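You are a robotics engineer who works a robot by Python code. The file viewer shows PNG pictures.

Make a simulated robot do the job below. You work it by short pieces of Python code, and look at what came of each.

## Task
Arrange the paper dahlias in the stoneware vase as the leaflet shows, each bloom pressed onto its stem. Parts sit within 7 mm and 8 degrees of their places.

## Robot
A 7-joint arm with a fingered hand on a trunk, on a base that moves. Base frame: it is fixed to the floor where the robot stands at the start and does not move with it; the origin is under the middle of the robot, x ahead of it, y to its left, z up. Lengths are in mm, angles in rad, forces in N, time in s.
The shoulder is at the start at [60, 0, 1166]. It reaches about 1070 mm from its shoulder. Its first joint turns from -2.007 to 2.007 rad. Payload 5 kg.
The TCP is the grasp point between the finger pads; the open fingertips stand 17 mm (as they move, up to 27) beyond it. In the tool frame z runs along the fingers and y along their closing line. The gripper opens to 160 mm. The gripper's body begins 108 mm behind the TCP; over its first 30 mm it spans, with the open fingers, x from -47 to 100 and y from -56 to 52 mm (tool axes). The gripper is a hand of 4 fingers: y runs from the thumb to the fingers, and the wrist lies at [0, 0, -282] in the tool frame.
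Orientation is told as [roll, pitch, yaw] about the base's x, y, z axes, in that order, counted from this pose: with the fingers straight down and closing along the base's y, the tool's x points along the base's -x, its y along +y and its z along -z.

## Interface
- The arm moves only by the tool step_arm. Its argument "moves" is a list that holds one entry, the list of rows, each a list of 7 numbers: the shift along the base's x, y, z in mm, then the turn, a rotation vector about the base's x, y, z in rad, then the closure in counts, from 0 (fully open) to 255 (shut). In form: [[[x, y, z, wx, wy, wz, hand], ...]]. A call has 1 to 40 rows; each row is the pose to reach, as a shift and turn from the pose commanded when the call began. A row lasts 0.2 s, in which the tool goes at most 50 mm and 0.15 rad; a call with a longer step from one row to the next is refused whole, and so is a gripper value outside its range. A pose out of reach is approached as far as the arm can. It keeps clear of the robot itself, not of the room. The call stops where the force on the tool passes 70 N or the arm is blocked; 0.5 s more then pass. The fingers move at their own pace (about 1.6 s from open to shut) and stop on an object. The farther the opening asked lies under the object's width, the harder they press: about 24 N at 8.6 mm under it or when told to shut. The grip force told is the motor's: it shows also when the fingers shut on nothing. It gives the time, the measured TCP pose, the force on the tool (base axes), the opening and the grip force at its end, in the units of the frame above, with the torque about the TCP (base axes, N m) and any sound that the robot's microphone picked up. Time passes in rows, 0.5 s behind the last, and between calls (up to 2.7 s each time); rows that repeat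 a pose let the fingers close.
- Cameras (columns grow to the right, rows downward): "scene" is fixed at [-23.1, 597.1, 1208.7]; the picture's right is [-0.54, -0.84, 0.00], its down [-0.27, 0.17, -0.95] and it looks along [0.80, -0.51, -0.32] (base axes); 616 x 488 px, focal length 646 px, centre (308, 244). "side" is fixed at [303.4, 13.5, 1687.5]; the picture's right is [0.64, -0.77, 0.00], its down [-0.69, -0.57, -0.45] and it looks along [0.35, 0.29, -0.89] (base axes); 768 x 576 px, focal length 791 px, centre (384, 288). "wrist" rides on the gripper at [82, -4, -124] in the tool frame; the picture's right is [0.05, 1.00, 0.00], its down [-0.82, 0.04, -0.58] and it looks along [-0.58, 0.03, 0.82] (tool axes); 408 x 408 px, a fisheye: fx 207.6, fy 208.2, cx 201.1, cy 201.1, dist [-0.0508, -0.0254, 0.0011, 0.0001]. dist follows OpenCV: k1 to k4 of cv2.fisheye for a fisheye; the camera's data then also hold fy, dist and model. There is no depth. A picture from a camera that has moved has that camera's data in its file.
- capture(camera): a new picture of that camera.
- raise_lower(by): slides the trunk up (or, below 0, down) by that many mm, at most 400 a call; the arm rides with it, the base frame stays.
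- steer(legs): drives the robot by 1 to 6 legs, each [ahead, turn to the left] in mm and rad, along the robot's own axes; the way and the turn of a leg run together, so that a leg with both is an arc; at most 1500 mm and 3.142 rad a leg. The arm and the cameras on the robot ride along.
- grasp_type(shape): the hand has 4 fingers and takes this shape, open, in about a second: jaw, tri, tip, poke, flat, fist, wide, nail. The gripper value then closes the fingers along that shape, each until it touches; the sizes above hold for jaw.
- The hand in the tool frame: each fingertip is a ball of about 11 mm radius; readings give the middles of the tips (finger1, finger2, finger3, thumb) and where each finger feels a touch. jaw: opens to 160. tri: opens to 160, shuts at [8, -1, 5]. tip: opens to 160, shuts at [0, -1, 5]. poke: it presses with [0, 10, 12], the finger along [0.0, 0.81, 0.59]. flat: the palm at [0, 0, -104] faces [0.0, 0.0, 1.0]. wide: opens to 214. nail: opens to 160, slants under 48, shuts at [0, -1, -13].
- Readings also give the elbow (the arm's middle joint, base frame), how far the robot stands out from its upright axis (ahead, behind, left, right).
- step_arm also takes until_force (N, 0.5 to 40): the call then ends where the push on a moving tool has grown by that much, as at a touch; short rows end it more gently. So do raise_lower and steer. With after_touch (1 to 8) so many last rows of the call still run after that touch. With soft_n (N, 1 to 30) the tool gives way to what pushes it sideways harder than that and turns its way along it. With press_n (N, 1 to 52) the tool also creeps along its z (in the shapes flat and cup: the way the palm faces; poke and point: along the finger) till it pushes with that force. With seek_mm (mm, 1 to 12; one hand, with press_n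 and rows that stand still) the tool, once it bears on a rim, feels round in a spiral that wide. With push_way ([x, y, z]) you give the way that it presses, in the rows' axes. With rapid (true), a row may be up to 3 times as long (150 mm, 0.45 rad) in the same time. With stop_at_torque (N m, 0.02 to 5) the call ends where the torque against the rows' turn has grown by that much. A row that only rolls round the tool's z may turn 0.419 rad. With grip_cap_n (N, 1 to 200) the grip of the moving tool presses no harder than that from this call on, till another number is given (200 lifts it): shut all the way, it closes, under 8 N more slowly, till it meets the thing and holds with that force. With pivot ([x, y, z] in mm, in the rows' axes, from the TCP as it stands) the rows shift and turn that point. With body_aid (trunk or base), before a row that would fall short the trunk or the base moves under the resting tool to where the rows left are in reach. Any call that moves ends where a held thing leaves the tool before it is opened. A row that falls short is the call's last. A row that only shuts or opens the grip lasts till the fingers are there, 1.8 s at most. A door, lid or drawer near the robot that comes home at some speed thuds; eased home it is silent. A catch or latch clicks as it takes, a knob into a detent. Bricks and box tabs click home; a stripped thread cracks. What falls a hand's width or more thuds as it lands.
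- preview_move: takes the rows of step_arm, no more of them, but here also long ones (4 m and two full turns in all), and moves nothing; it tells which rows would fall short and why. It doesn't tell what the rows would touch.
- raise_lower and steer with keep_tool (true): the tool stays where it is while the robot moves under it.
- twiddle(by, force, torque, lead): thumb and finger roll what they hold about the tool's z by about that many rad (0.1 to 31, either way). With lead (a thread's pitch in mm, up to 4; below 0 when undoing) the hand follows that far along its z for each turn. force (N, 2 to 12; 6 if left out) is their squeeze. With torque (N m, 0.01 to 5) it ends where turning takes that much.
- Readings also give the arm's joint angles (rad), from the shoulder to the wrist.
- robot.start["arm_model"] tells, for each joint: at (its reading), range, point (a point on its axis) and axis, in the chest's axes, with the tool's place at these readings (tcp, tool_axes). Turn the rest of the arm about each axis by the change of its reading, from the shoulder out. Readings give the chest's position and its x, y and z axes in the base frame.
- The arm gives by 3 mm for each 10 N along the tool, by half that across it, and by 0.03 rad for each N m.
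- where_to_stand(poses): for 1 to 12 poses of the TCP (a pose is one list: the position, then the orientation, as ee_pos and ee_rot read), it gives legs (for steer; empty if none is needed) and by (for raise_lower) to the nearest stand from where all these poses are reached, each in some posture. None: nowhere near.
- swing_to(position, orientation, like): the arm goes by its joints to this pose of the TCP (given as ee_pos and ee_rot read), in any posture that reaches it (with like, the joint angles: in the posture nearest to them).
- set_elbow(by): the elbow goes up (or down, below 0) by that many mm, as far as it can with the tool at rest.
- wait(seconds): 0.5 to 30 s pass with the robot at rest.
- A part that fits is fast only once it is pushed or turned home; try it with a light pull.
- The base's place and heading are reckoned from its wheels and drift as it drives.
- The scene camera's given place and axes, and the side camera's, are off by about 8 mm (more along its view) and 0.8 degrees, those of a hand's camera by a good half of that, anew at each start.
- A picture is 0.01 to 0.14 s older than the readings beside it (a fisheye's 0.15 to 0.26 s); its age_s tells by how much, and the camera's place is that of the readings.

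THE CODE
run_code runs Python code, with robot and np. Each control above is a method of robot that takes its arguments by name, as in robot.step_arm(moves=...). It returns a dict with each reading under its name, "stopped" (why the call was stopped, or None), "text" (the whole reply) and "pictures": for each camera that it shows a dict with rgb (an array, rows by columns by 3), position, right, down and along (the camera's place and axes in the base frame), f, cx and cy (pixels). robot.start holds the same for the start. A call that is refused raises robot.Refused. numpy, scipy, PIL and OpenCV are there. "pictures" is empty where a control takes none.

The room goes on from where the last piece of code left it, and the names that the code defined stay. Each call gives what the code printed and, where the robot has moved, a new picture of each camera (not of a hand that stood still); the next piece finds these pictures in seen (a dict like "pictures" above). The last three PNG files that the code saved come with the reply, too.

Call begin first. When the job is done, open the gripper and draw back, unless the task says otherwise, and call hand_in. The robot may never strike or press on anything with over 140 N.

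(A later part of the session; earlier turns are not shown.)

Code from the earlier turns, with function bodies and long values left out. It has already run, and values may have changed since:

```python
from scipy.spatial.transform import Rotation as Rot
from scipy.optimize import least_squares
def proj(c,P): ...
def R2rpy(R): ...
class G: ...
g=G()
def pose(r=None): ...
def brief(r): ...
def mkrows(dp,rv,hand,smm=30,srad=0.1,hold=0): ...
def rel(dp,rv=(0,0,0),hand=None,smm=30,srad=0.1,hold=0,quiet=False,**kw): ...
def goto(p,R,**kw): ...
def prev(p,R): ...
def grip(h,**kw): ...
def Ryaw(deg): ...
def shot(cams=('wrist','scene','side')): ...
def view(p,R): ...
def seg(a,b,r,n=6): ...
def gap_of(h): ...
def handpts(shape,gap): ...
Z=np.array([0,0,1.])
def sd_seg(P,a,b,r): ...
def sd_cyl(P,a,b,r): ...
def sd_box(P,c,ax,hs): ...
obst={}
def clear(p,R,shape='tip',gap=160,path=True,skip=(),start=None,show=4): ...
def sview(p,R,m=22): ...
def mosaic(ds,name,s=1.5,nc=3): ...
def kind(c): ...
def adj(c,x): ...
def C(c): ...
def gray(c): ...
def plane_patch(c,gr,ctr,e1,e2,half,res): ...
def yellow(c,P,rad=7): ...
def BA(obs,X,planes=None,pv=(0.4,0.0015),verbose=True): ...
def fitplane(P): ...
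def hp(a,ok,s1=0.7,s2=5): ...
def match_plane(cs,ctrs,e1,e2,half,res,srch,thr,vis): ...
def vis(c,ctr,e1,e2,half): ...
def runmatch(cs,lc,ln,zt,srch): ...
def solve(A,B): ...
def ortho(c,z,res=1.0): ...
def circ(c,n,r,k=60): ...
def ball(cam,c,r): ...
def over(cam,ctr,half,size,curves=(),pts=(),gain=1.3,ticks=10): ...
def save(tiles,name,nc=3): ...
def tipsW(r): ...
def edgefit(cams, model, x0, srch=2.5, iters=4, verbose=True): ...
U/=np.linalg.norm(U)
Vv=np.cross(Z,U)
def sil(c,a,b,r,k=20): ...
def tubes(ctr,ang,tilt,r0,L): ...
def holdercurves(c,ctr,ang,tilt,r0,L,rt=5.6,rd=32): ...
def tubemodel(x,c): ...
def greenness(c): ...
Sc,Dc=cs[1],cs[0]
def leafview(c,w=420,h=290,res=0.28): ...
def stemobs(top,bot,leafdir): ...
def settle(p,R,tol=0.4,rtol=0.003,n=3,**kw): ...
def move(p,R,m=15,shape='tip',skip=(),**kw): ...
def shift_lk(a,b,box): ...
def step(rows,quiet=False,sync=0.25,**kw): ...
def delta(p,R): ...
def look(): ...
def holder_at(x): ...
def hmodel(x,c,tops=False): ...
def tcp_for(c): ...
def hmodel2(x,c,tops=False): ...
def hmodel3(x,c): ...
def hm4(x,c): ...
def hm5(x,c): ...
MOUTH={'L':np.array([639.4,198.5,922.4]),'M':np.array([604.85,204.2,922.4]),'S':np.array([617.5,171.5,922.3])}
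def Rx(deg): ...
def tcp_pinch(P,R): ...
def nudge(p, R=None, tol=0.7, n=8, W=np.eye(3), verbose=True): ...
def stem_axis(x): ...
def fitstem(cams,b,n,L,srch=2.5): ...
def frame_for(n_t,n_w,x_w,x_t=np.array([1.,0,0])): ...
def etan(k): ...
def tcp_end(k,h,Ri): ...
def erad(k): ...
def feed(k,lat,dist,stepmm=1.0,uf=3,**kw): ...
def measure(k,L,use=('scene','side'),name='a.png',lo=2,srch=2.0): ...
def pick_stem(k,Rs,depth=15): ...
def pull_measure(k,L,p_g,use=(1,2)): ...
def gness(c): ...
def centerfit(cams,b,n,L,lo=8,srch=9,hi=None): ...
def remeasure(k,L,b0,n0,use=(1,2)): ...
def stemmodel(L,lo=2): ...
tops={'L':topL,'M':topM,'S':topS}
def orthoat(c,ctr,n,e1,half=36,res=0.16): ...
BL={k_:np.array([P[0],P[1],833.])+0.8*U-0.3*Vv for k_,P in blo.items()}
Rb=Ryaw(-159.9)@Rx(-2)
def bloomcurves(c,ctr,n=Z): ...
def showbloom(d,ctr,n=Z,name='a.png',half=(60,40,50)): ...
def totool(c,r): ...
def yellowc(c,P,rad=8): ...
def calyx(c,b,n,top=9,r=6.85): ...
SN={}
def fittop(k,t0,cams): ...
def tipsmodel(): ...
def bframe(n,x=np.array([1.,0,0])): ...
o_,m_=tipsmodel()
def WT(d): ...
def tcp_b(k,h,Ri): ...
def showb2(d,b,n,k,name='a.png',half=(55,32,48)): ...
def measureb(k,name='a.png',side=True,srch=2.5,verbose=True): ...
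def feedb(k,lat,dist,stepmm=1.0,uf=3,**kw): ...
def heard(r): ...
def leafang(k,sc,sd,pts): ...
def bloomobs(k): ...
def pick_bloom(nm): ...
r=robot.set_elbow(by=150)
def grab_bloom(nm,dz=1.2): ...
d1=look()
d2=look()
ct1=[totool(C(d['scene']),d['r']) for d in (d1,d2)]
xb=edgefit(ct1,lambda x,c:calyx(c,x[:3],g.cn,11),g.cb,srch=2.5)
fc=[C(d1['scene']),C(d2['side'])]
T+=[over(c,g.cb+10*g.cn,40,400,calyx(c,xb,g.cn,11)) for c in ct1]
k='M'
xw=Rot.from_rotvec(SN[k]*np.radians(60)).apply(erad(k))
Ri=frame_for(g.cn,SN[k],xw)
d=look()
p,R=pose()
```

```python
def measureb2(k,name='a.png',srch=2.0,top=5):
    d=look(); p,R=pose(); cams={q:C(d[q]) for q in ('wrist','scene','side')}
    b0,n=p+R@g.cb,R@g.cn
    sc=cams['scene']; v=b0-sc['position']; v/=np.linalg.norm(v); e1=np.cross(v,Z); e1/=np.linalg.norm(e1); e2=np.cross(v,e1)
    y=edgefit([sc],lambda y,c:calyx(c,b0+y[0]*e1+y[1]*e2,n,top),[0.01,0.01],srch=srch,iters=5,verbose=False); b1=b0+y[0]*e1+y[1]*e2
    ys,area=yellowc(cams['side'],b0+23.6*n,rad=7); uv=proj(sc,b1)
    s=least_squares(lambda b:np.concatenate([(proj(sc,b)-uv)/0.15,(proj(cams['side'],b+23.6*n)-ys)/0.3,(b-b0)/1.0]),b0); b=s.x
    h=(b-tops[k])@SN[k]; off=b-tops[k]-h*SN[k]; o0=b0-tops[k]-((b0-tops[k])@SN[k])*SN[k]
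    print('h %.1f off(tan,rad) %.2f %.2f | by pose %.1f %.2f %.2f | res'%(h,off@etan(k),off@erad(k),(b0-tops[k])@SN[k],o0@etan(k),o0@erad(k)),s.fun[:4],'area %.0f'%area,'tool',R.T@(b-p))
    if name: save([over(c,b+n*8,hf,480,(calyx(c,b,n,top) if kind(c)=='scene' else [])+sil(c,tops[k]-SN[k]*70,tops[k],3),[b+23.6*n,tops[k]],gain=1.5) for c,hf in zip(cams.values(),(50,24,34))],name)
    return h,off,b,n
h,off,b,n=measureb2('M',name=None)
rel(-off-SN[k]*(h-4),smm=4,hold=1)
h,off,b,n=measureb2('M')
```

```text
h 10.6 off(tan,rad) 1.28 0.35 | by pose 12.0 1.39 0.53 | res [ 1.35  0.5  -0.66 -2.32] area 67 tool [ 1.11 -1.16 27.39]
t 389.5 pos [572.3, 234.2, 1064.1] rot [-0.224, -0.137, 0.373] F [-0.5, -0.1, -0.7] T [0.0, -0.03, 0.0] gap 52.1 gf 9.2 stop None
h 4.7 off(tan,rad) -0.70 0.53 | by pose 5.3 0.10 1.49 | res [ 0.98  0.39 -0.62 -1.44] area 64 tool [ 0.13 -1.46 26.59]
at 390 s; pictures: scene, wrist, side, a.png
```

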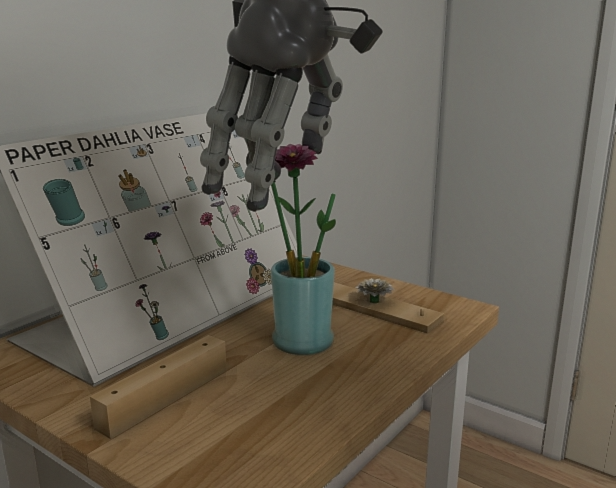

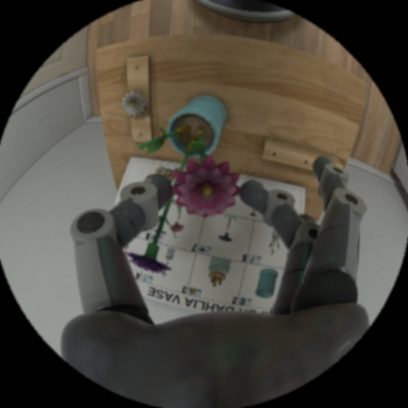

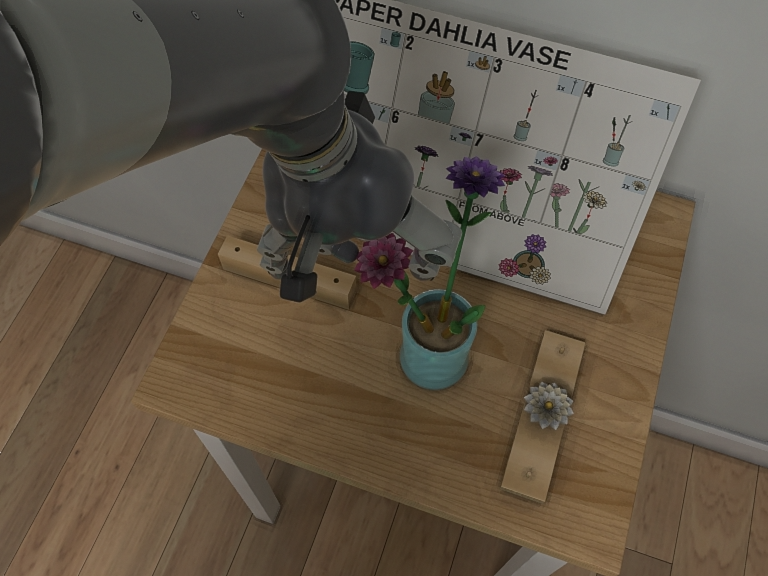

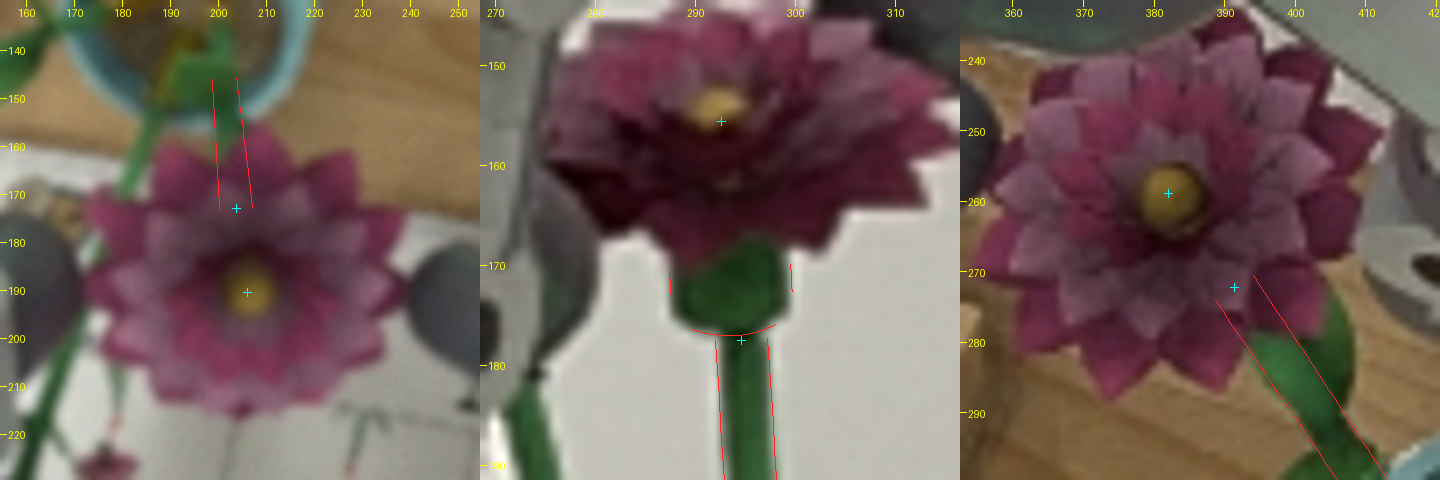

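```python
r=feedb('M',-0.6*off-0.4*erad('M'),10); print(heard(r))
h,off,b,n=measureb2('M'); brief(g.last)
```

```text
t 392.5 pos [577.5, 232.1, 1054.4] rot [-0.226, -0.138, 0.377] F [0.0, -0.4, -0.2] T [-0.01, 0.04, -0.02] gap 52.1 gf 8.8 stop None
[-0.3, 35.5, 5.9] [0.4, -39.0, 3.7] [None, [0.9, 29.1, 8.5], None, [1.5, -29.6, 5.1]] []
[]
h -6.0 off(tan,rad) -1.27 -0.88 | by pose -5.4 -1.75 -0.93 | res [ 0.99  0.48 -0.38 -1.9 ] area 65 tool [ 1.74 -1.21 26.57]
t 393.1 pos [577.5, 232.1, 1054.6] rot [-0.224, -0.138, 0.377] F [0.4, -1.2, 0.2] T [0.03, 0.0, 0.02] gap 52.1 gf 9.0 stop None
at 393 s; pictures: scene, wrist, side, a.png
```

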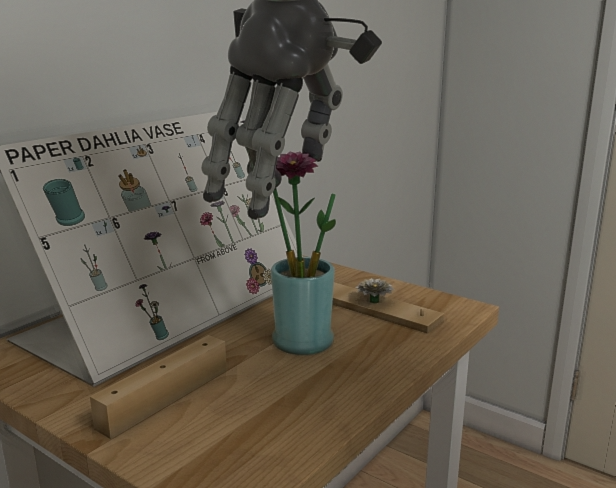

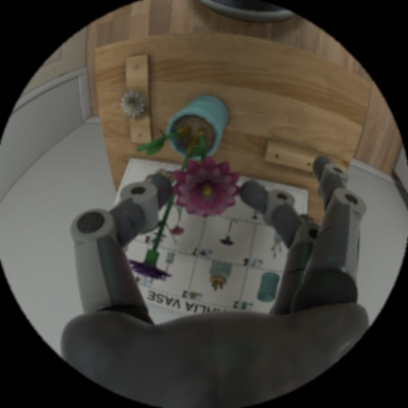

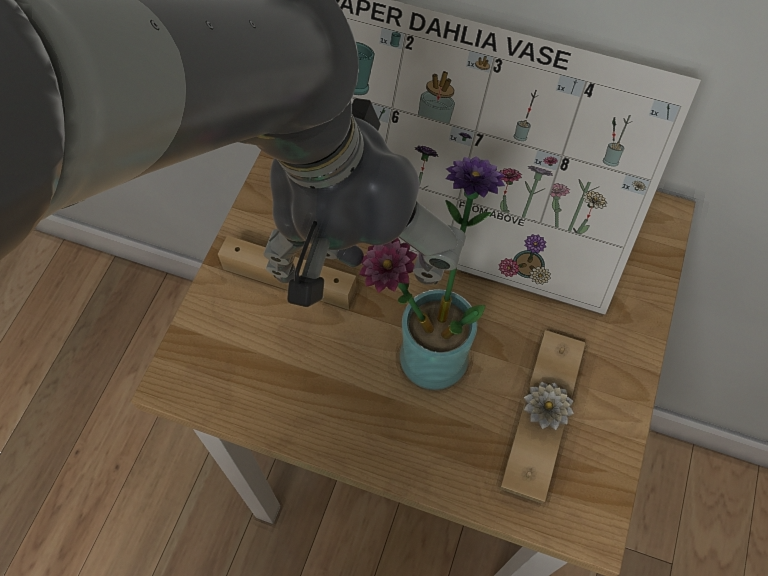

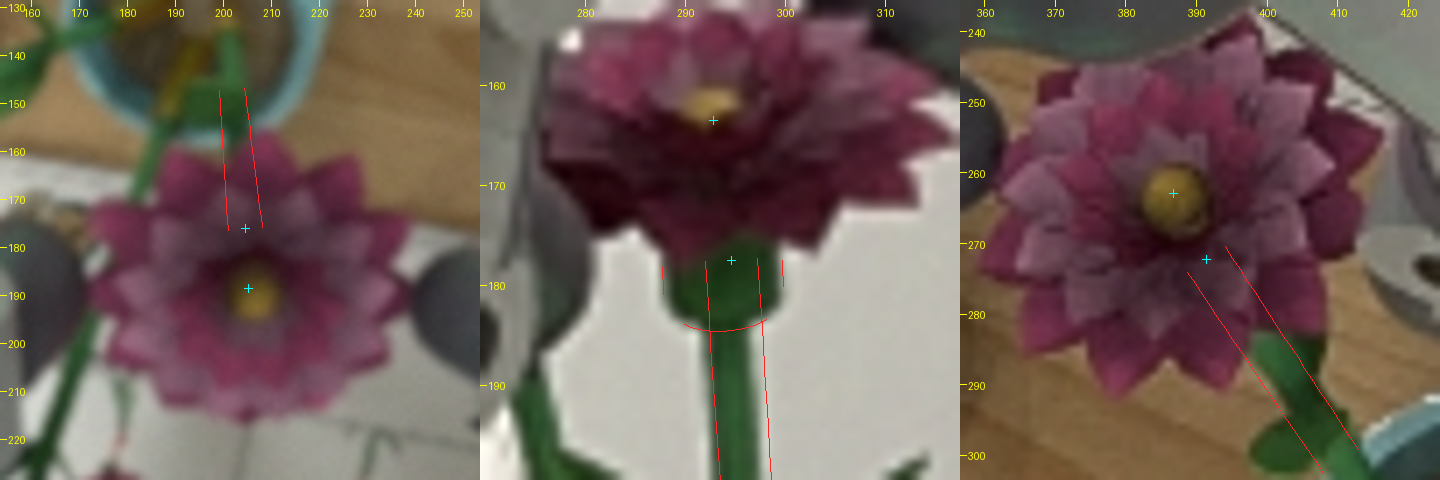

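```python
r=feedb('M',0.6*etan('M'),11,stepmm=0.5,uf=5); print(heard(r))
h,off,b,n=measureb2('M'); brief(g.last)
```

```text
t 397.7 pos [577.8, 231.3, 1049.2] rot [-0.223, -0.138, 0.376] F [-0.8, 1.1, 1.9] T [0.06, 0.02, 0.01] gap 52.1 gf 9.0 stop stopped in row 20: the force on the tool changed by as much as was asked; the commanded pose now lies on the row's line, as far along as the tool got
[-0.3, 35.5, 5.9] [0.4, -39.0, 3.7] [None, [0.6, 28.6, 7.7], None, [0.7, -28.5, 5.1]] []
['heard: snap']
h -11.6 off(tan,rad) -0.50 -0.30 | by pose -10.8 -1.26 -0.08 | res [ 0.96  0.47 -0.47 -1.93] area 62 tool [ 1.85 -1.59 26.72]
t 398.3 pos [577.8, 231.3, 1049.2] rot [-0.226, -0.135, 0.374] F [-1.6, 0.4, 1.5] T [0.04, 0.03, 0.02] gap 52.1 gf 9.0 stop None
at 398 s; pictures: scene, wrist, side, a.png
```

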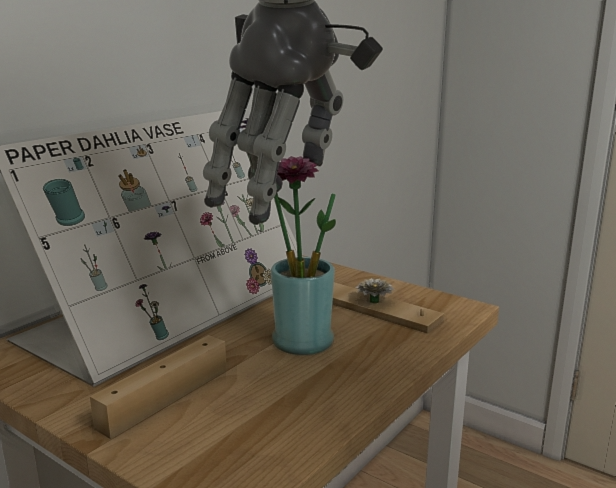

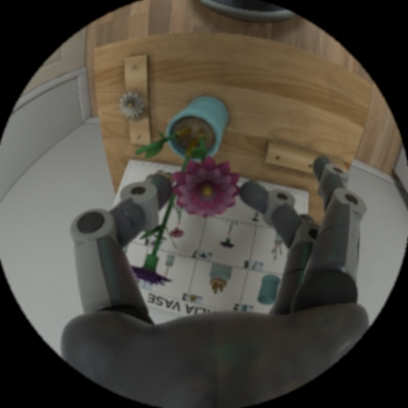

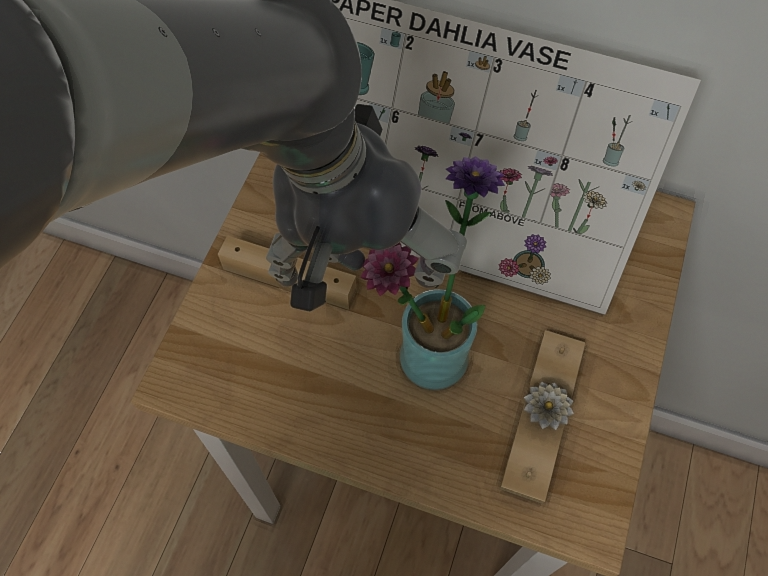

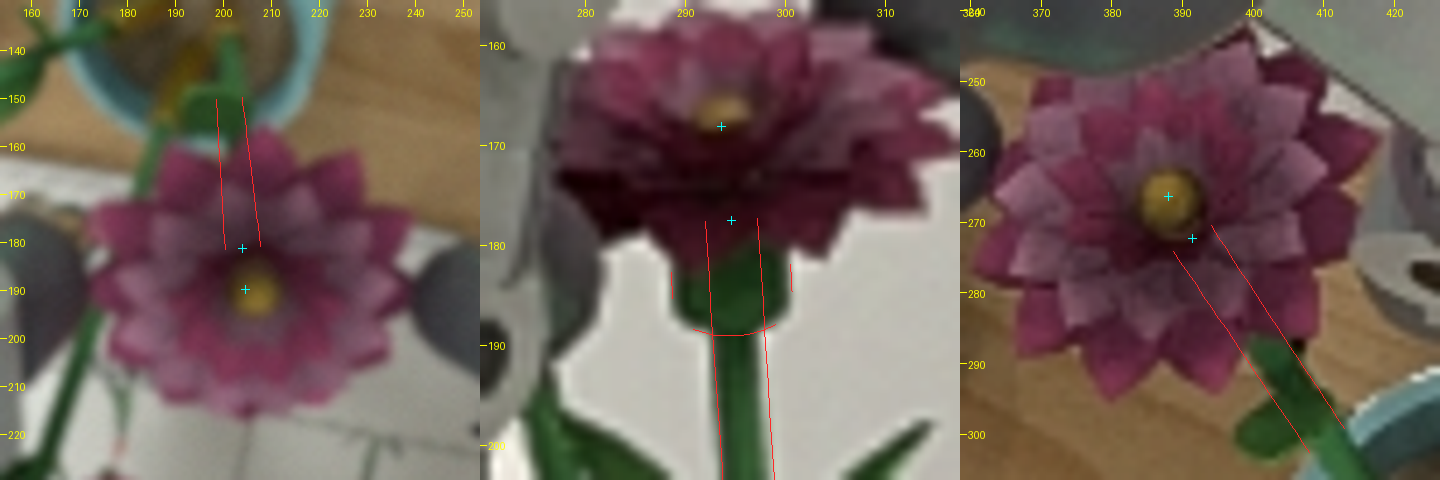

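```python
dA=g.shots[-1]
r=rel(SN['M']*6,smm=1.5,hold=1,until_force=5); dB=look()
print('leaf shift px',shift_lk(dA['scene']['rgb'],dB['scene']['rgb'],(297,200,313,216)))
r=feedb('M',np.zeros(3),5,stepmm=0.5,uf=2); print(heard(r))
r=step([[0,0,0,0,0,0,h_] for h_ in (172,160,150,138,138)]); print(heard(r))
rel(SN[k]*40,smm=8,hold=1)
obst['bloomM']=bloomobs('M')
d=look()
save([over(C(q['scene']),tops['M']-Z*15,35,450,[],[tops['M']]) for q in (dA,dB,d)],'a.png',3)
```

```text
t 399.4 pos [576.3, 231.5, 1054.6] rot [-0.223, -0.138, 0.372] F [-0.1, 0.6, -1.5] T [0.06, -0.01, -0.01] gap 52.1 gf 9.1 stop None
leaf shift px [ 0.01 -3.8 ]
t 402.5 pos [578.2, 229.9, 1049.4] rot [-0.224, -0.138, 0.375] F [0.8, -0.4, -0.3] T [0.02, 0.01, -0.01] gap 52.1 gf 8.8 stop None
[-0.3, 35.5, 5.9] [0.4, -39.0, 3.7] [None, [0.9, 29.1, 6.2], None, [2.1, -27.5, 5.0]] []
[]
t 404.2 pos [578.2, 229.8, 1049.0] rot [-0.223, -0.136, 0.376] F [-0.4, 0.0, -0.4] T [-0.01, 0.0, 0.0] gap 72.3 gf 0.0 stop None
[]
t 405.7 pos [570.3, 237.2, 1087.9] rot [-0.225, -0.137, 0.373] F [-0.2, -0.1, 0.1] T [0.01, 0.0, 0.02] gap 72.4 gf 0.1 stop None
at 406 s; pictures: scene, wrist, side, a.png
```

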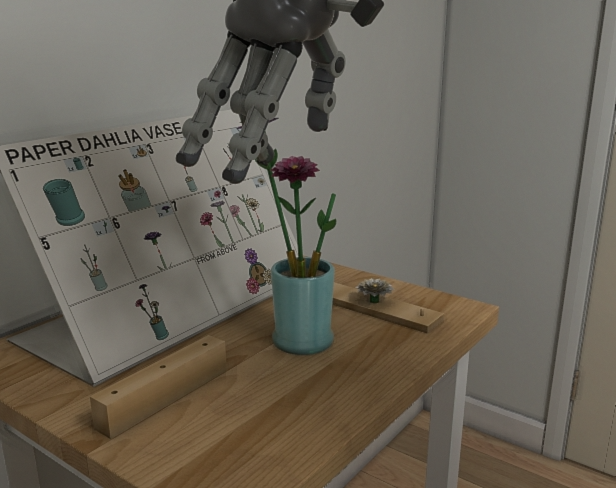

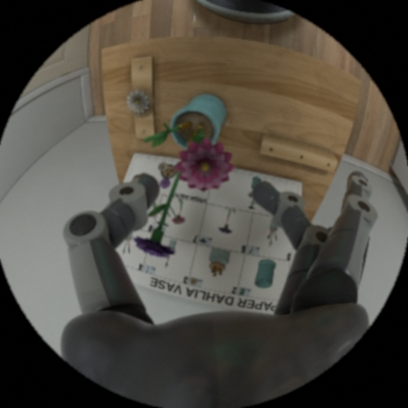

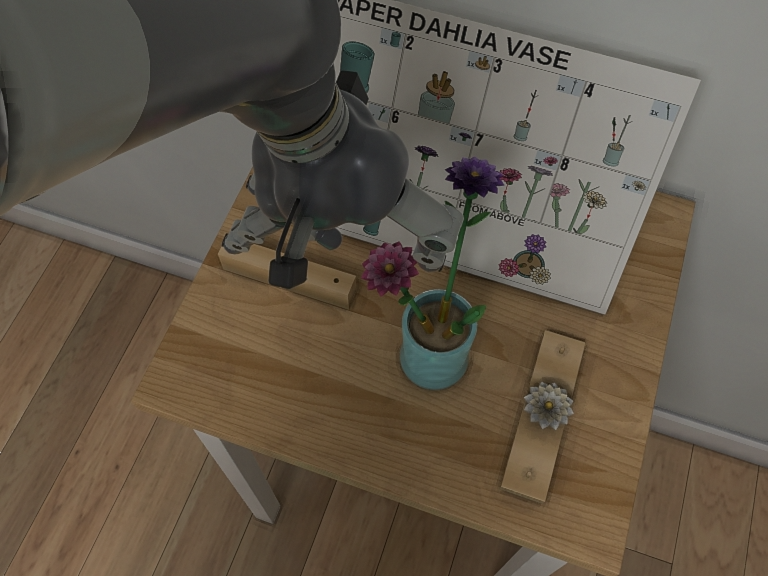

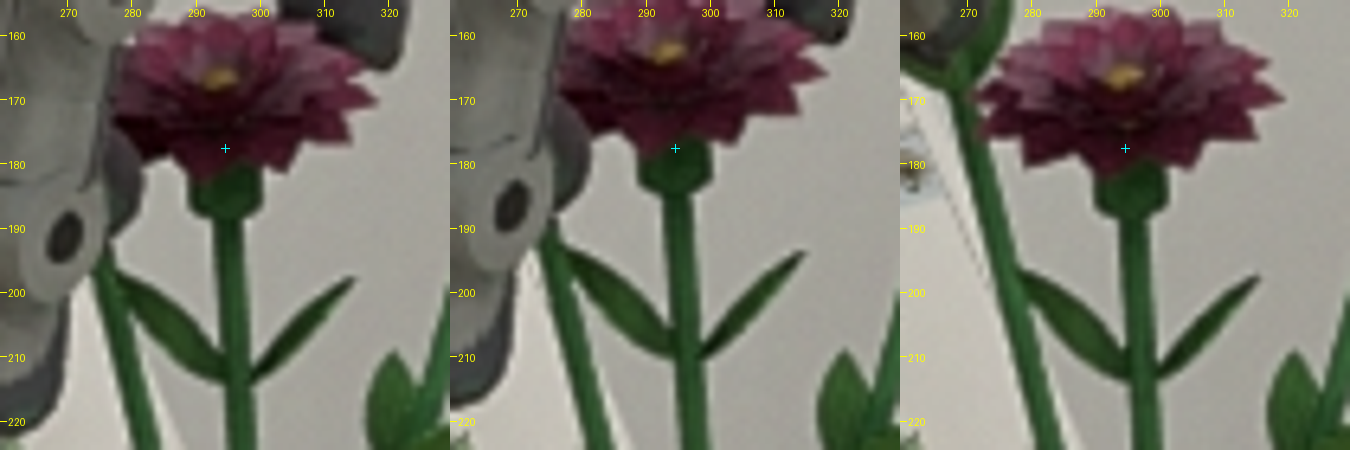

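```python
k='S'
def vis_hand(p,R,P,cam,gap=54):
    H,N=handpts('tip',gap); W=p+H[:,:3]@R.T; dd=sd_seg(W,P,cam,0)-H[:,3]; return round(dd.min(),1),N[dd.argmin()]
for a in range(-180,180,30):
    xw=Rot.from_rotvec(SN[k]*np.radians(a)).apply(erad(k)); Ri=frame_for(g.cn,SN[k],xw); pp=tcp_b(k,-13,Ri)
    print(a,np.degrees(R2rpy(Ri)),vis_hand(tcp_b(k,4,Ri),Ri,tops[k]+4*SN[k],Sc['position']),vis_hand(tcp_b(k,4,Ri),Ri,tops[k]+28*SN[k],Dc['position'])); clear(pp,Ri,gap=72,path=False,skip=('stemS',),show=2)
move((520,230,1170),Ryaw(20))
move((480,80,1170),Ryaw(-70))
move((600,20,1100),Rb)
move((645,45,980),Rb,hand=128)
print(g.last['elbow'],g.last['joint angles'])
```

```text
-180 [  3.35  16.36 -99.29] (np.float64(13.3), 'thumb') (np.float64(-12.2), 'body')
clear [('bloomL', (31.0, 'idle30', 1.0)), ('stemM', (34.7, 'thumb', 1.0))]
-150 [ 11.43  13.44 -68.36] (np.float64(26.2), 'thumb') (np.float64(-19.7), 'body')
clear [('bloomL', (-12.9, 'idle30', 1.0)), ('stemL', (6.3, 'idle30', 1.0))]
-120 [ 16.78   6.98 -38.57] (np.float64(31.5), 'f0') (np.float64(0.1), 'body')
clear [('bloomL', (-8.7, 'idle-30', 1.0)), ('stemL', (-1.3, 'idle30', 1.0))]
-90 [18.2  -1.24 -9.65] (np.float64(26.7), 'f0') (np.float64(0.4), 'body')
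clear [('bloomL', (-9.9, 'idle-30', 1.0)), ('bloomM', (-8.3, 'idle30', 1.0))]
-60 [15.45 -9.11 19.44] (np.float64(14.8), 'f0') (np.float64(-7.1), 'body')
clear [('bloomM', (-7.5, 'idle30', 1.0)), ('stemM', (12.2, 'f0', 1.0))]
-30 [  9.05 -14.61  49.6 ] (np.float64(4.3), 'f0') (np.float64(-8.9), 'body')
clear [('bloomM', (-8.5, 'idle-30', 1.0)), ('stemM', (12.2, 'f0', 1.0))]
0 [  0.55 -16.14  80.7 ] (np.float64(11.8), 'f0') (np.float64(-10.6), 'f0')
clear [('stemM', (32.9, 'f0', 1.0)), ('bloomM', (34.9, 'idle-30', 1.0))]
30 [ -7.53 -13.22 111.6 ] (np.float64(24.6), 'f0') (np.float64(-11.4), 'body')
clear [('stemL', (23.9, 'thumb', 1.0)), ('bloomL', (28.8, 'thumb', 1.0))]
60 [-12.88  -6.76 141.37] (np.float64(31.1), 'f0') (np.float64(-6.6), 'body')
clear [('stemL', (19.3, 'thumb', 1.0)), ('bloomL', (20.7, 'thumb', 1.0))]
90 [-14.31   1.46 170.28] (np.float64(25.7), 'thumb') (np.float64(-3.5), 'body')
clear [('bloomM', (12.8, 'thumb', 1.0)), ('stemM', (27.2, 'thumb', 1.0))]
120 [ -11.57    9.33 -160.61] (np.float64(12.5), 'thumb') (np.float64(-6.9), 'body')
clear [('bloomM', (2.4, 'thumb', 1.0)), ('stemM', (8.6, 'thumb', 1.0))]
150 [  -5.16   14.83 -130.43] (np.float64(2.9), 'thumb') (np.float64(-15.7), 'body')
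clear [('stemM', (12.1, 'thumb', 1.0)), ('bloomM', (15.6, 'thumb', 1.0))]
clear [('bloomM', (27.2, 'f0', 0.0)), ('stemM', (56.0, 'f0', 0.0)), ('bloomL', (60.0, 'thumb', 0.0))]
t 407.7 pos [518.1, 231.7, 1169.7] rot [-0.002, -0.001, 0.352] F [0.3, 0.0, -0.8] T [0.0, 0.0, 0.0] gap 72.8 gf 0.0 stop None
clear [('bloomL', (94.9, 'idle-30', 0.71)), ('bloomM', (102.4, 'idle-30', 0.62)), ('stemM', (125.3, 'idle-30', 0.54))]
t 411.3 pos [480.4, 79.0, 1170.0] rot [0.001, 0.003, -1.225] F [-0.3, -0.6, 0.1] T [0.01, 0.01, -0.02] gap 72.8 gf 0.2 stop None
clear [('bloomL', (110.1, 'idle30', 0.08)), ('bloomM', (118.2, 'idle30', 0.0)), ('stemS', (119.8, 'thumb', 1.0))]
t 415.0 pos [601.8, 19.2, 1098.8] rot [0.031, -0.004, -2.793] F [0.8, 0.7, -0.1] T [0.01, -0.04, -0.01] gap 72.8 gf 0.0 stop None
clear [('stemS', (41.4, 'thumb', 1.0)), ('tubes', (75.9, 'thumb', 1.0)), ('vase', (78.5, 'thumb', 1.0))]
t 416.8 pos [645.9, 44.5, 981.7] rot [0.03, -0.001, -2.79] F [-0.1, 0.3, -0.4] T [-0.03, -0.01, 0.0] gap 78.4 gf 0.0 stop None
[333.9, 138.4, 1489.8] [-0.552, 0.822, -0.641, 1.66, 0.311, 0.993, 0.635]
at 417 s; pictures: scene, wrist, side
```

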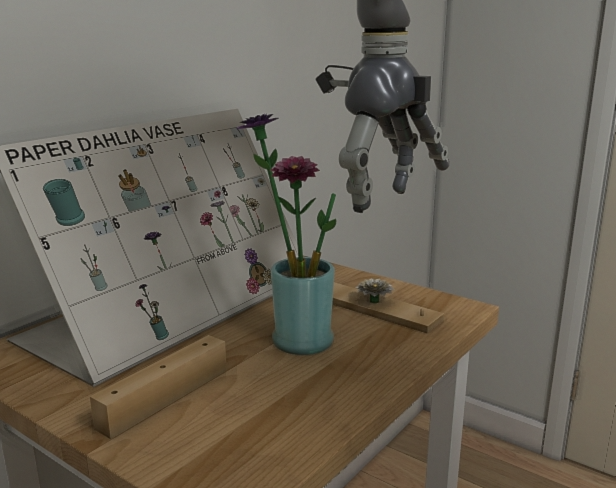

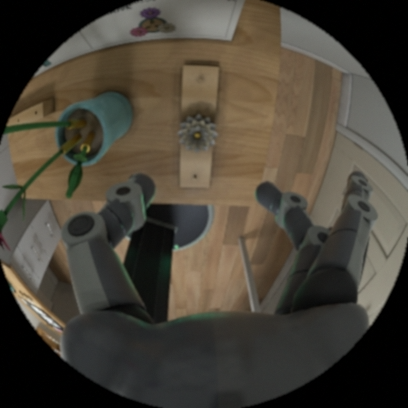

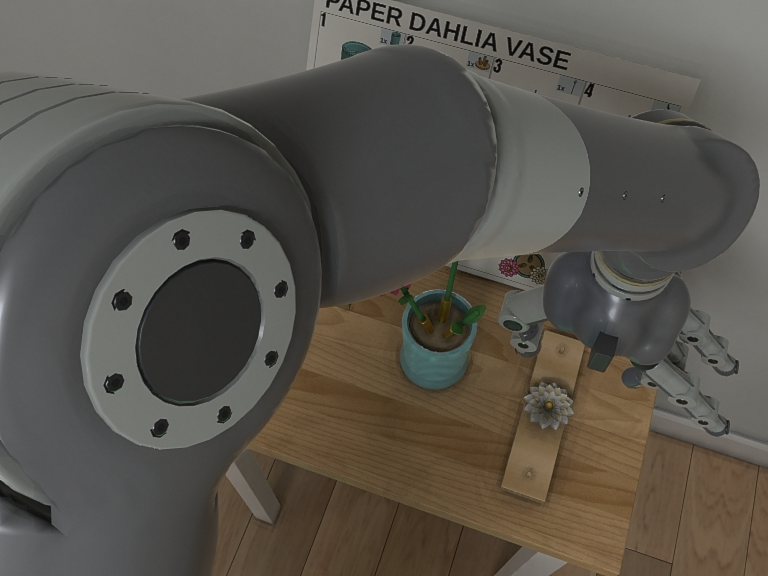

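```python
pick_bloom('white')
grab_bloom('white')
```

```text
clear [('white', (31.2, 'thumb', 1.0)), ('stemS', (35.0, 'thumb', 0.71)), ('vase', (36.6, 'thumb', 1.0))]
t 418.4 pos [645.5, 51.2, 881.9] rot [0.03, -0.001, -2.79] F [-1.2, -0.7, -1.0] T [0.03, -0.02, -0.02] gap 78.4 gf 0.0 stop None
clear [('table', (20.2, 'thumb', 1.0)), ('vase', (34.6, 'thumb', 1.0)), ('stemS', (34.6, 'body', 0.92))]
t 420.1 pos [645.2, 50.4, 838.7] rot [0.038, 0.002, -2.788] F [-0.2, 0.0, 0.0] T [0.01, 0.02, -0.01] gap 78.4 gf 0.1 stop None
t 420.1 pos [645.2, 50.4, 838.7] rot [0.038, 0.002, -2.788] F [-0.2, 0.0, 0.0] T [0.01, 0.02, -0.01] gap 78.4 gf 0.1 stop None
[386.5, 143.3, 1408.2]
t 420.7 pos [645.3, 50.6, 838.7] rot [0.038, 0.002, -2.788] F [-0.6, 0.5, 0.5] T [0.0, -0.01, -0.01] gap 78.4 gf 0.1 stop None
t 424.4 pos [644.8, 50.2, 838.5] rot [0.038, 0.002, -2.788] F [0.1, 0.3, 0.8] T [-0.01, 0.0, -0.04] gap 51.7 gf 5.6 stop None
[[30.4, 100.2, 1.9], [0.1, 36.2, 5.9], [-29.7, 100.2, 1.5], [0.0, -38.3, 4.7]] [None, [-0.3, 27.9, 6.4], None, [-1.4, -28.8, 5.0]]
t 425.3 pos [644.8, 50.1, 838.5] rot [0.038, 0.002, -2.788] F [1.0, 0.2, 0.8] T [0.0, 0.03, -0.01] gap 51.5 gf 8.7 stop None
t 428.5 pos [645.9, 49.0, 867.8] rot [0.038, 0.002, -2.788] F [0.4, 0.5, 0.8] T [-0.01, -0.02, 0.01] gap 51.5 gf 8.8 stop None
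[[29.9, 96.8, 3.8], [0.1, 36.2, 5.9], [-29.6, 96.1, 5.1], [0.0, -38.3, 4.7]] [None, [-0.9, 28.0, 7.1], None, [-0.9, -29.5, 4.6]]
[ 0.69 -1.56 24.96] [ 0.    0.04 -1.  ]
at 429 s; pictures: scene, wrist, side, a.png
```

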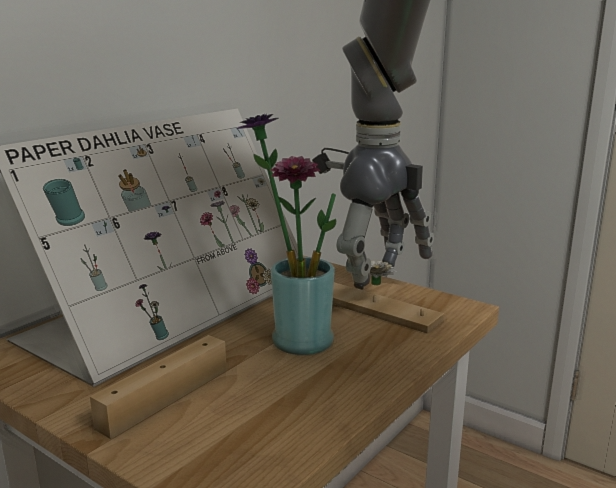

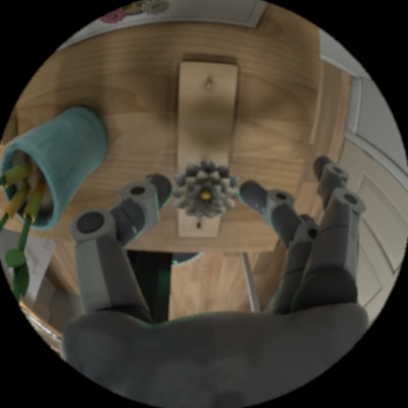

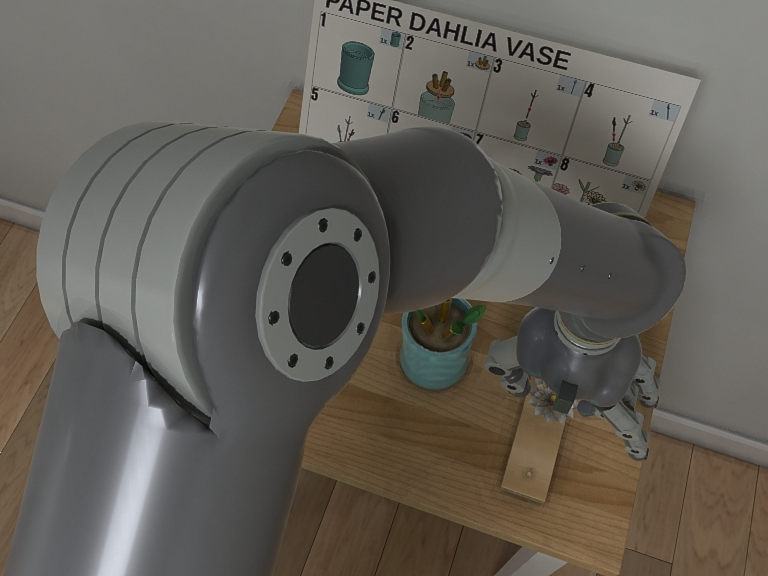

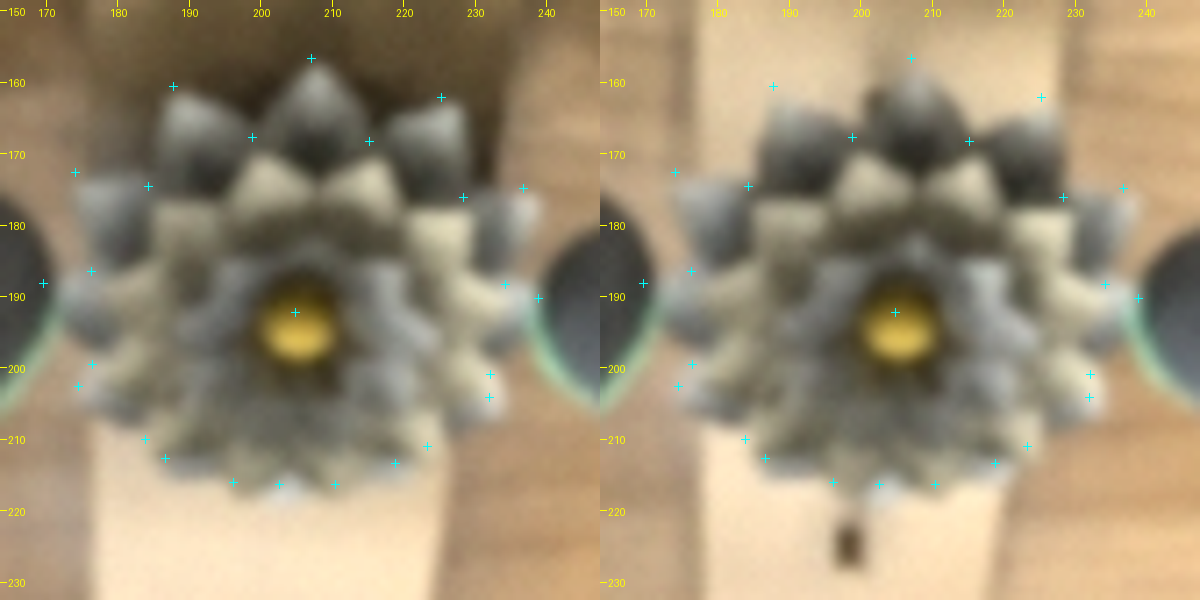

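```python
move((640,20,930),Rb,smm=15)
move((580,-10,1000),Rb,smm=25)
move((430,50,1130),Ryaw(-115)@Rx(-2),smm=25)
move((360,300,1130),Ryaw(-85)@Rx(-2),smm=25,hold=1)
d0=look()
move((360,300,1130),Ryaw(-36)@Rx(-2),smm=25,hold=1)
d1=look()
move((360,300,1130),Ryaw(12)@Rx(-2),smm=25,hold=1)
d2=look(); print(g.last['elbow'],g.last['joint angles'])
ct1=[totool(C(d['scene']),d['r']) for d in (d0,d1,d2)]
xb=edgefit(ct1,lambda x,c:calyx(c,x[:3],g.cn,11),[-0.9,-1,25],srch=2.5)
def nn_(x): n=np.array([x[3],x[4],-1.]); return n/np.linalg.norm(n)
xb2=edgefit(ct1,lambda x,c:calyx(c,x[:3],nn_(x),11),[*xb,0.001,0.037],srch=1.5); print(np.degrees(xb2[3:]))
save([over(c,g.cb+14*g.cn,42,480,calyx(c,xb2[:3],nn_(xb2),11)+[circ(xb2[:3]+19.5*nn_(xb2),nn_(xb2),27.5)]) for c in ct1],'a.png')
```

```text
clear [('stemS', (41.3, 'body', 0.0)), ('vase', (42.5, 'thumb', 0.0)), ('table', (50.5, 'thumb', 0.0))]
t 430.6 pos [640.1, 19.7, 929.2] rot [0.034, -0.001, -2.787] F [-0.2, 0.1, -0.6] T [0.01, 0.0, -0.02] gap 51.5 gf 8.9 stop None
clear [('stemS', (69.1, 'thumb', 0.0)), ('vase', (90.1, 'thumb', 0.0)), ('tubes', (97.6, 'thumb', 0.0))]
t 431.9 pos [579.5, -9.1, 1000.7] rot [0.033, 0.002, -2.788] F [0.2, 0.2, 0.5] T [-0.05, 0.02, 0.03] gap 51.4 gf 9.2 stop None
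clear [('stemS', (116.9, 'thumb', 0.0)), ('bloomL', (138.4, 'cam', 0.17)), ('bloomM', (147.4, 'thumb', 0.08))]
t 434.1 pos [430.6, 50.4, 1130.5] rot [0.037, 0.004, -2.001] F [0.5, -0.5, 0.5] T [-0.05, 0.06, 0.0] gap 51.4 gf 9.0 stop None
clear [('bloomM', (89.8, 'idle30', 0.54)), ('stemM', (117.1, 'idle30', 0.58)), ('bloomL', (136.7, 'idle30', 0.5))]
t 436.9 pos [359.0, 300.0, 1129.4] rot [0.033, 0.003, -1.486] F [-0.6, -0.5, 0.0] T [0.03, 0.02, -0.02] gap 51.4 gf 9.0 stop None
clear [('bloomM', (117.9, 'idle-30', 0.0)), ('stemM', (144.0, 'idle-30', 0.0)), ('bloomL', (178.2, 'idle-30', 0.0))]
t 439.6 pos [360.1, 300.8, 1129.8] rot [0.034, -0.002, -0.626] F [0.0, -0.2, -1.0] T [-0.01, -0.01, 0.0] gap 51.4 gf 9.5 stop None
clear [('bloomM', (175.8, 'idle-30', 0.0)), ('stemM', (206.3, 'idle-30', 0.0)), ('bloomL', (247.2, 'idle-30', 0.0))]
t 442.3 pos [359.9, 299.9, 1129.2] rot [0.036, -0.001, 0.21] F [-0.2, 0.3, -0.2] T [-0.02, -0.02, 0.02] gap 51.4 gf 9.1 stop None
[118.6, 65.0, 1627.6] [-0.962, 0.131, -0.211, 2.128, -0.195, 1.012, -1.344]
fit [-1.05 -1.99 26.21] mad 0.22 120
fit [-1.03 -1.93 26.15 -0.    0.03] mad 0.12 108
[-0.19  1.75]
at 443 s; pictures: scene, wrist, side, a.png
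```

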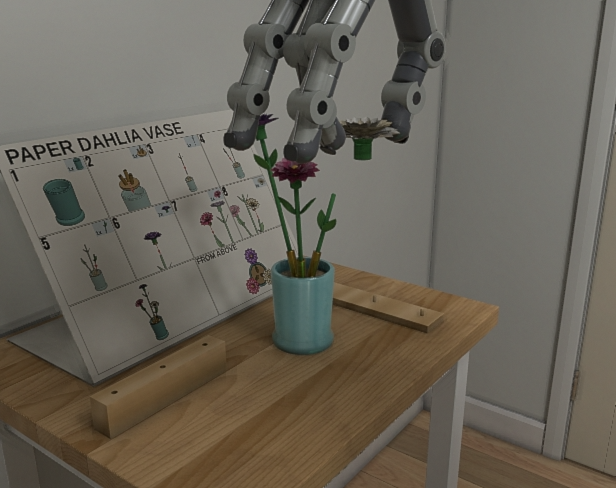

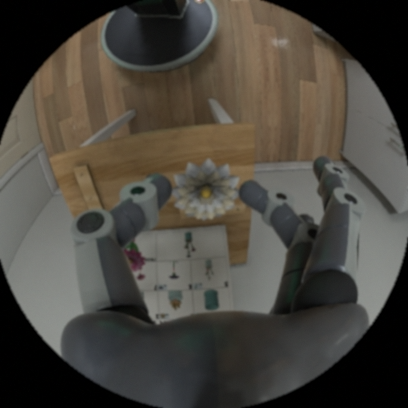

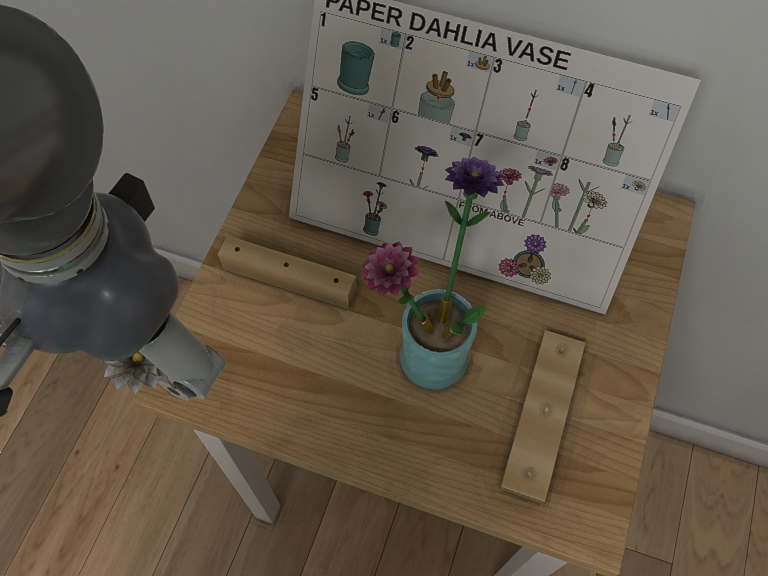

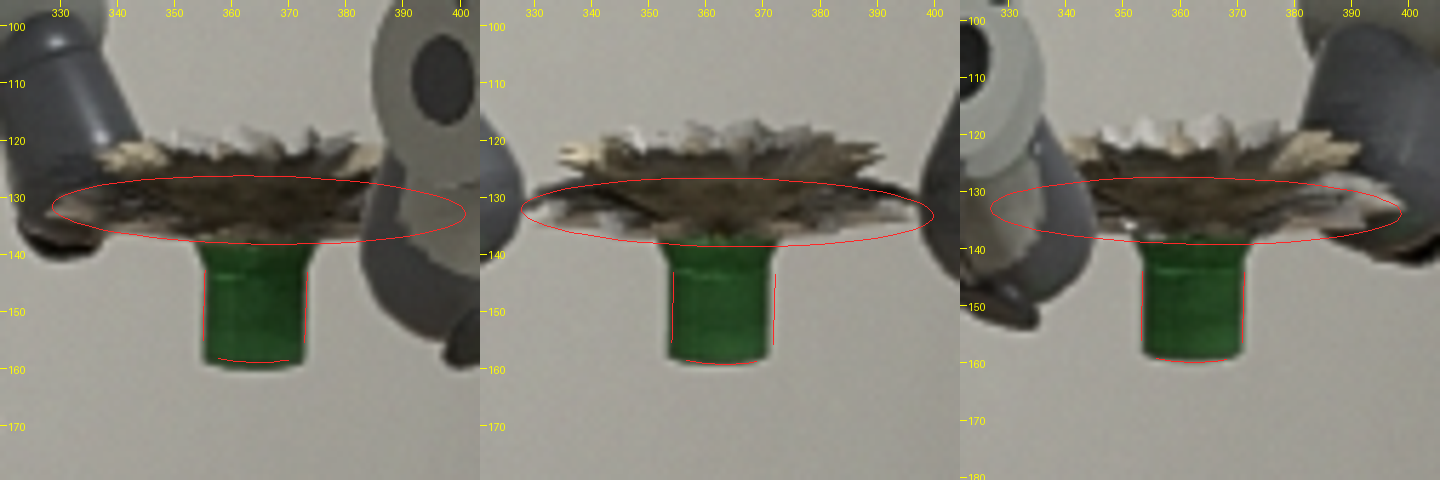

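```python
g.cb=np.array([-1.0,-1.6,26.1]); g.cn=np.array([0,0.033,-1.]); g.cn/=np.linalg.norm(g.cn); k='S'
fc=[C(d2['scene']),C(d2['side'])]
tops[k],SN[k],tl=fittop(k,tops[k],fc); obst['stemS']=stemobs(tops[k],MOUTH[k],etan(k))
Ri=frame_for(g.cn,SN[k],-erad(k)); print(np.degrees(R2rpy(Ri)))
move((400,100,1150),Ryaw(-60)@Rx(-2),smm=25)
move((520,30,1130),Ryaw(-99)@Rx(-2),smm=25)
pa=tcp_b(k,45,Ri)+erad(k)*35
move(pa,Ri,smm=15,srad=0.06)
move(tcp_b(k,25,Ri),Ri,smm=8)
move(tcp_b(k,12,Ri),Ri,smm=6,hold=2)
d=look(); p,R=pose(); print(g.last['elbow'],g.last['joint angles'])
showb2(d,p+R@g.cb,R@g.cn,k)
```

```text
S top [614.56 147.33 996.13] len 77.70889158156874 tilt vs tube 0.752802077401788 3.2208460907352863
[  1.12  17.87 -99.38]
clear [('bloomM', (110.4, 'idle-30', 0.79)), ('stemM', (138.1, 'idle-30', 0.79)), ('bloomL', (154.7, 'idle-30', 0.92))]
t 445.9 pos [400.5, 98.8, 1151.6] rot [0.031, -0.001, -1.042] F [0.2, -0.5, -0.6] T [0.0, 0.02, 0.02] gap 51.4 gf 9.5 stop None
clear [('bloomM', (109.5, 'idle30', 0.29)), ('bloomL', (122.8, 'idle30', 0.58)), ('stemM', (139.9, 'idle30', 0.29))]
t 447.8 pos [520.1, 29.8, 1130.6] rot [0.037, -0.002, -1.73] F [-0.6, 0.0, 0.1] T [0.01, -0.01, 0.02] gap 51.3 gf 8.9 stop None
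clear [('stemS', (69.3, 'thumb', 1.0)), ('bloomL', (78.2, 'idle30', 1.0)), ('stemL', (83.9, 'idle30', 1.0))]
t 450.2 pos [609.1, 94.1, 1054.5] rot [0.018, 0.313, -1.735] F [0.2, 0.2, -0.5] T [-0.02, -0.03, -0.06] gap 51.3 gf 8.6 stop None
clear [('stemS', (42.5, 'thumb', 1.0)), ('bloomL', (46.3, 'idle30', 1.0)), ('bloomM', (48.8, 'thumb', 1.0))]
t 451.8 pos [613.0, 132.5, 1043.6] rot [0.017, 0.312, -1.735] F [0.4, -0.1, 0.5] T [0.01, -0.04, -0.04] gap 51.3 gf 9.3 stop None
clear [('stemS', (31.9, 'thumb', 1.0)), ('bloomL', (42.5, 'idle30', 1.0)), ('bloomM', (46.7, 'thumb', 1.0))]
t 452.9 pos [614.7, 136.1, 1033.9] rot [0.019, 0.312, -1.733] F [-0.4, -0.4, -0.3] T [0.0, 0.0, -0.03] gap 51.3 gf 9.1 stop None
[293.0, 78.8, 1550.4] [-0.394, 0.588, -0.377, 1.822, 0.482, 0.942, -0.527]
at 454 s; pictures: scene, wrist, side, a.png
```

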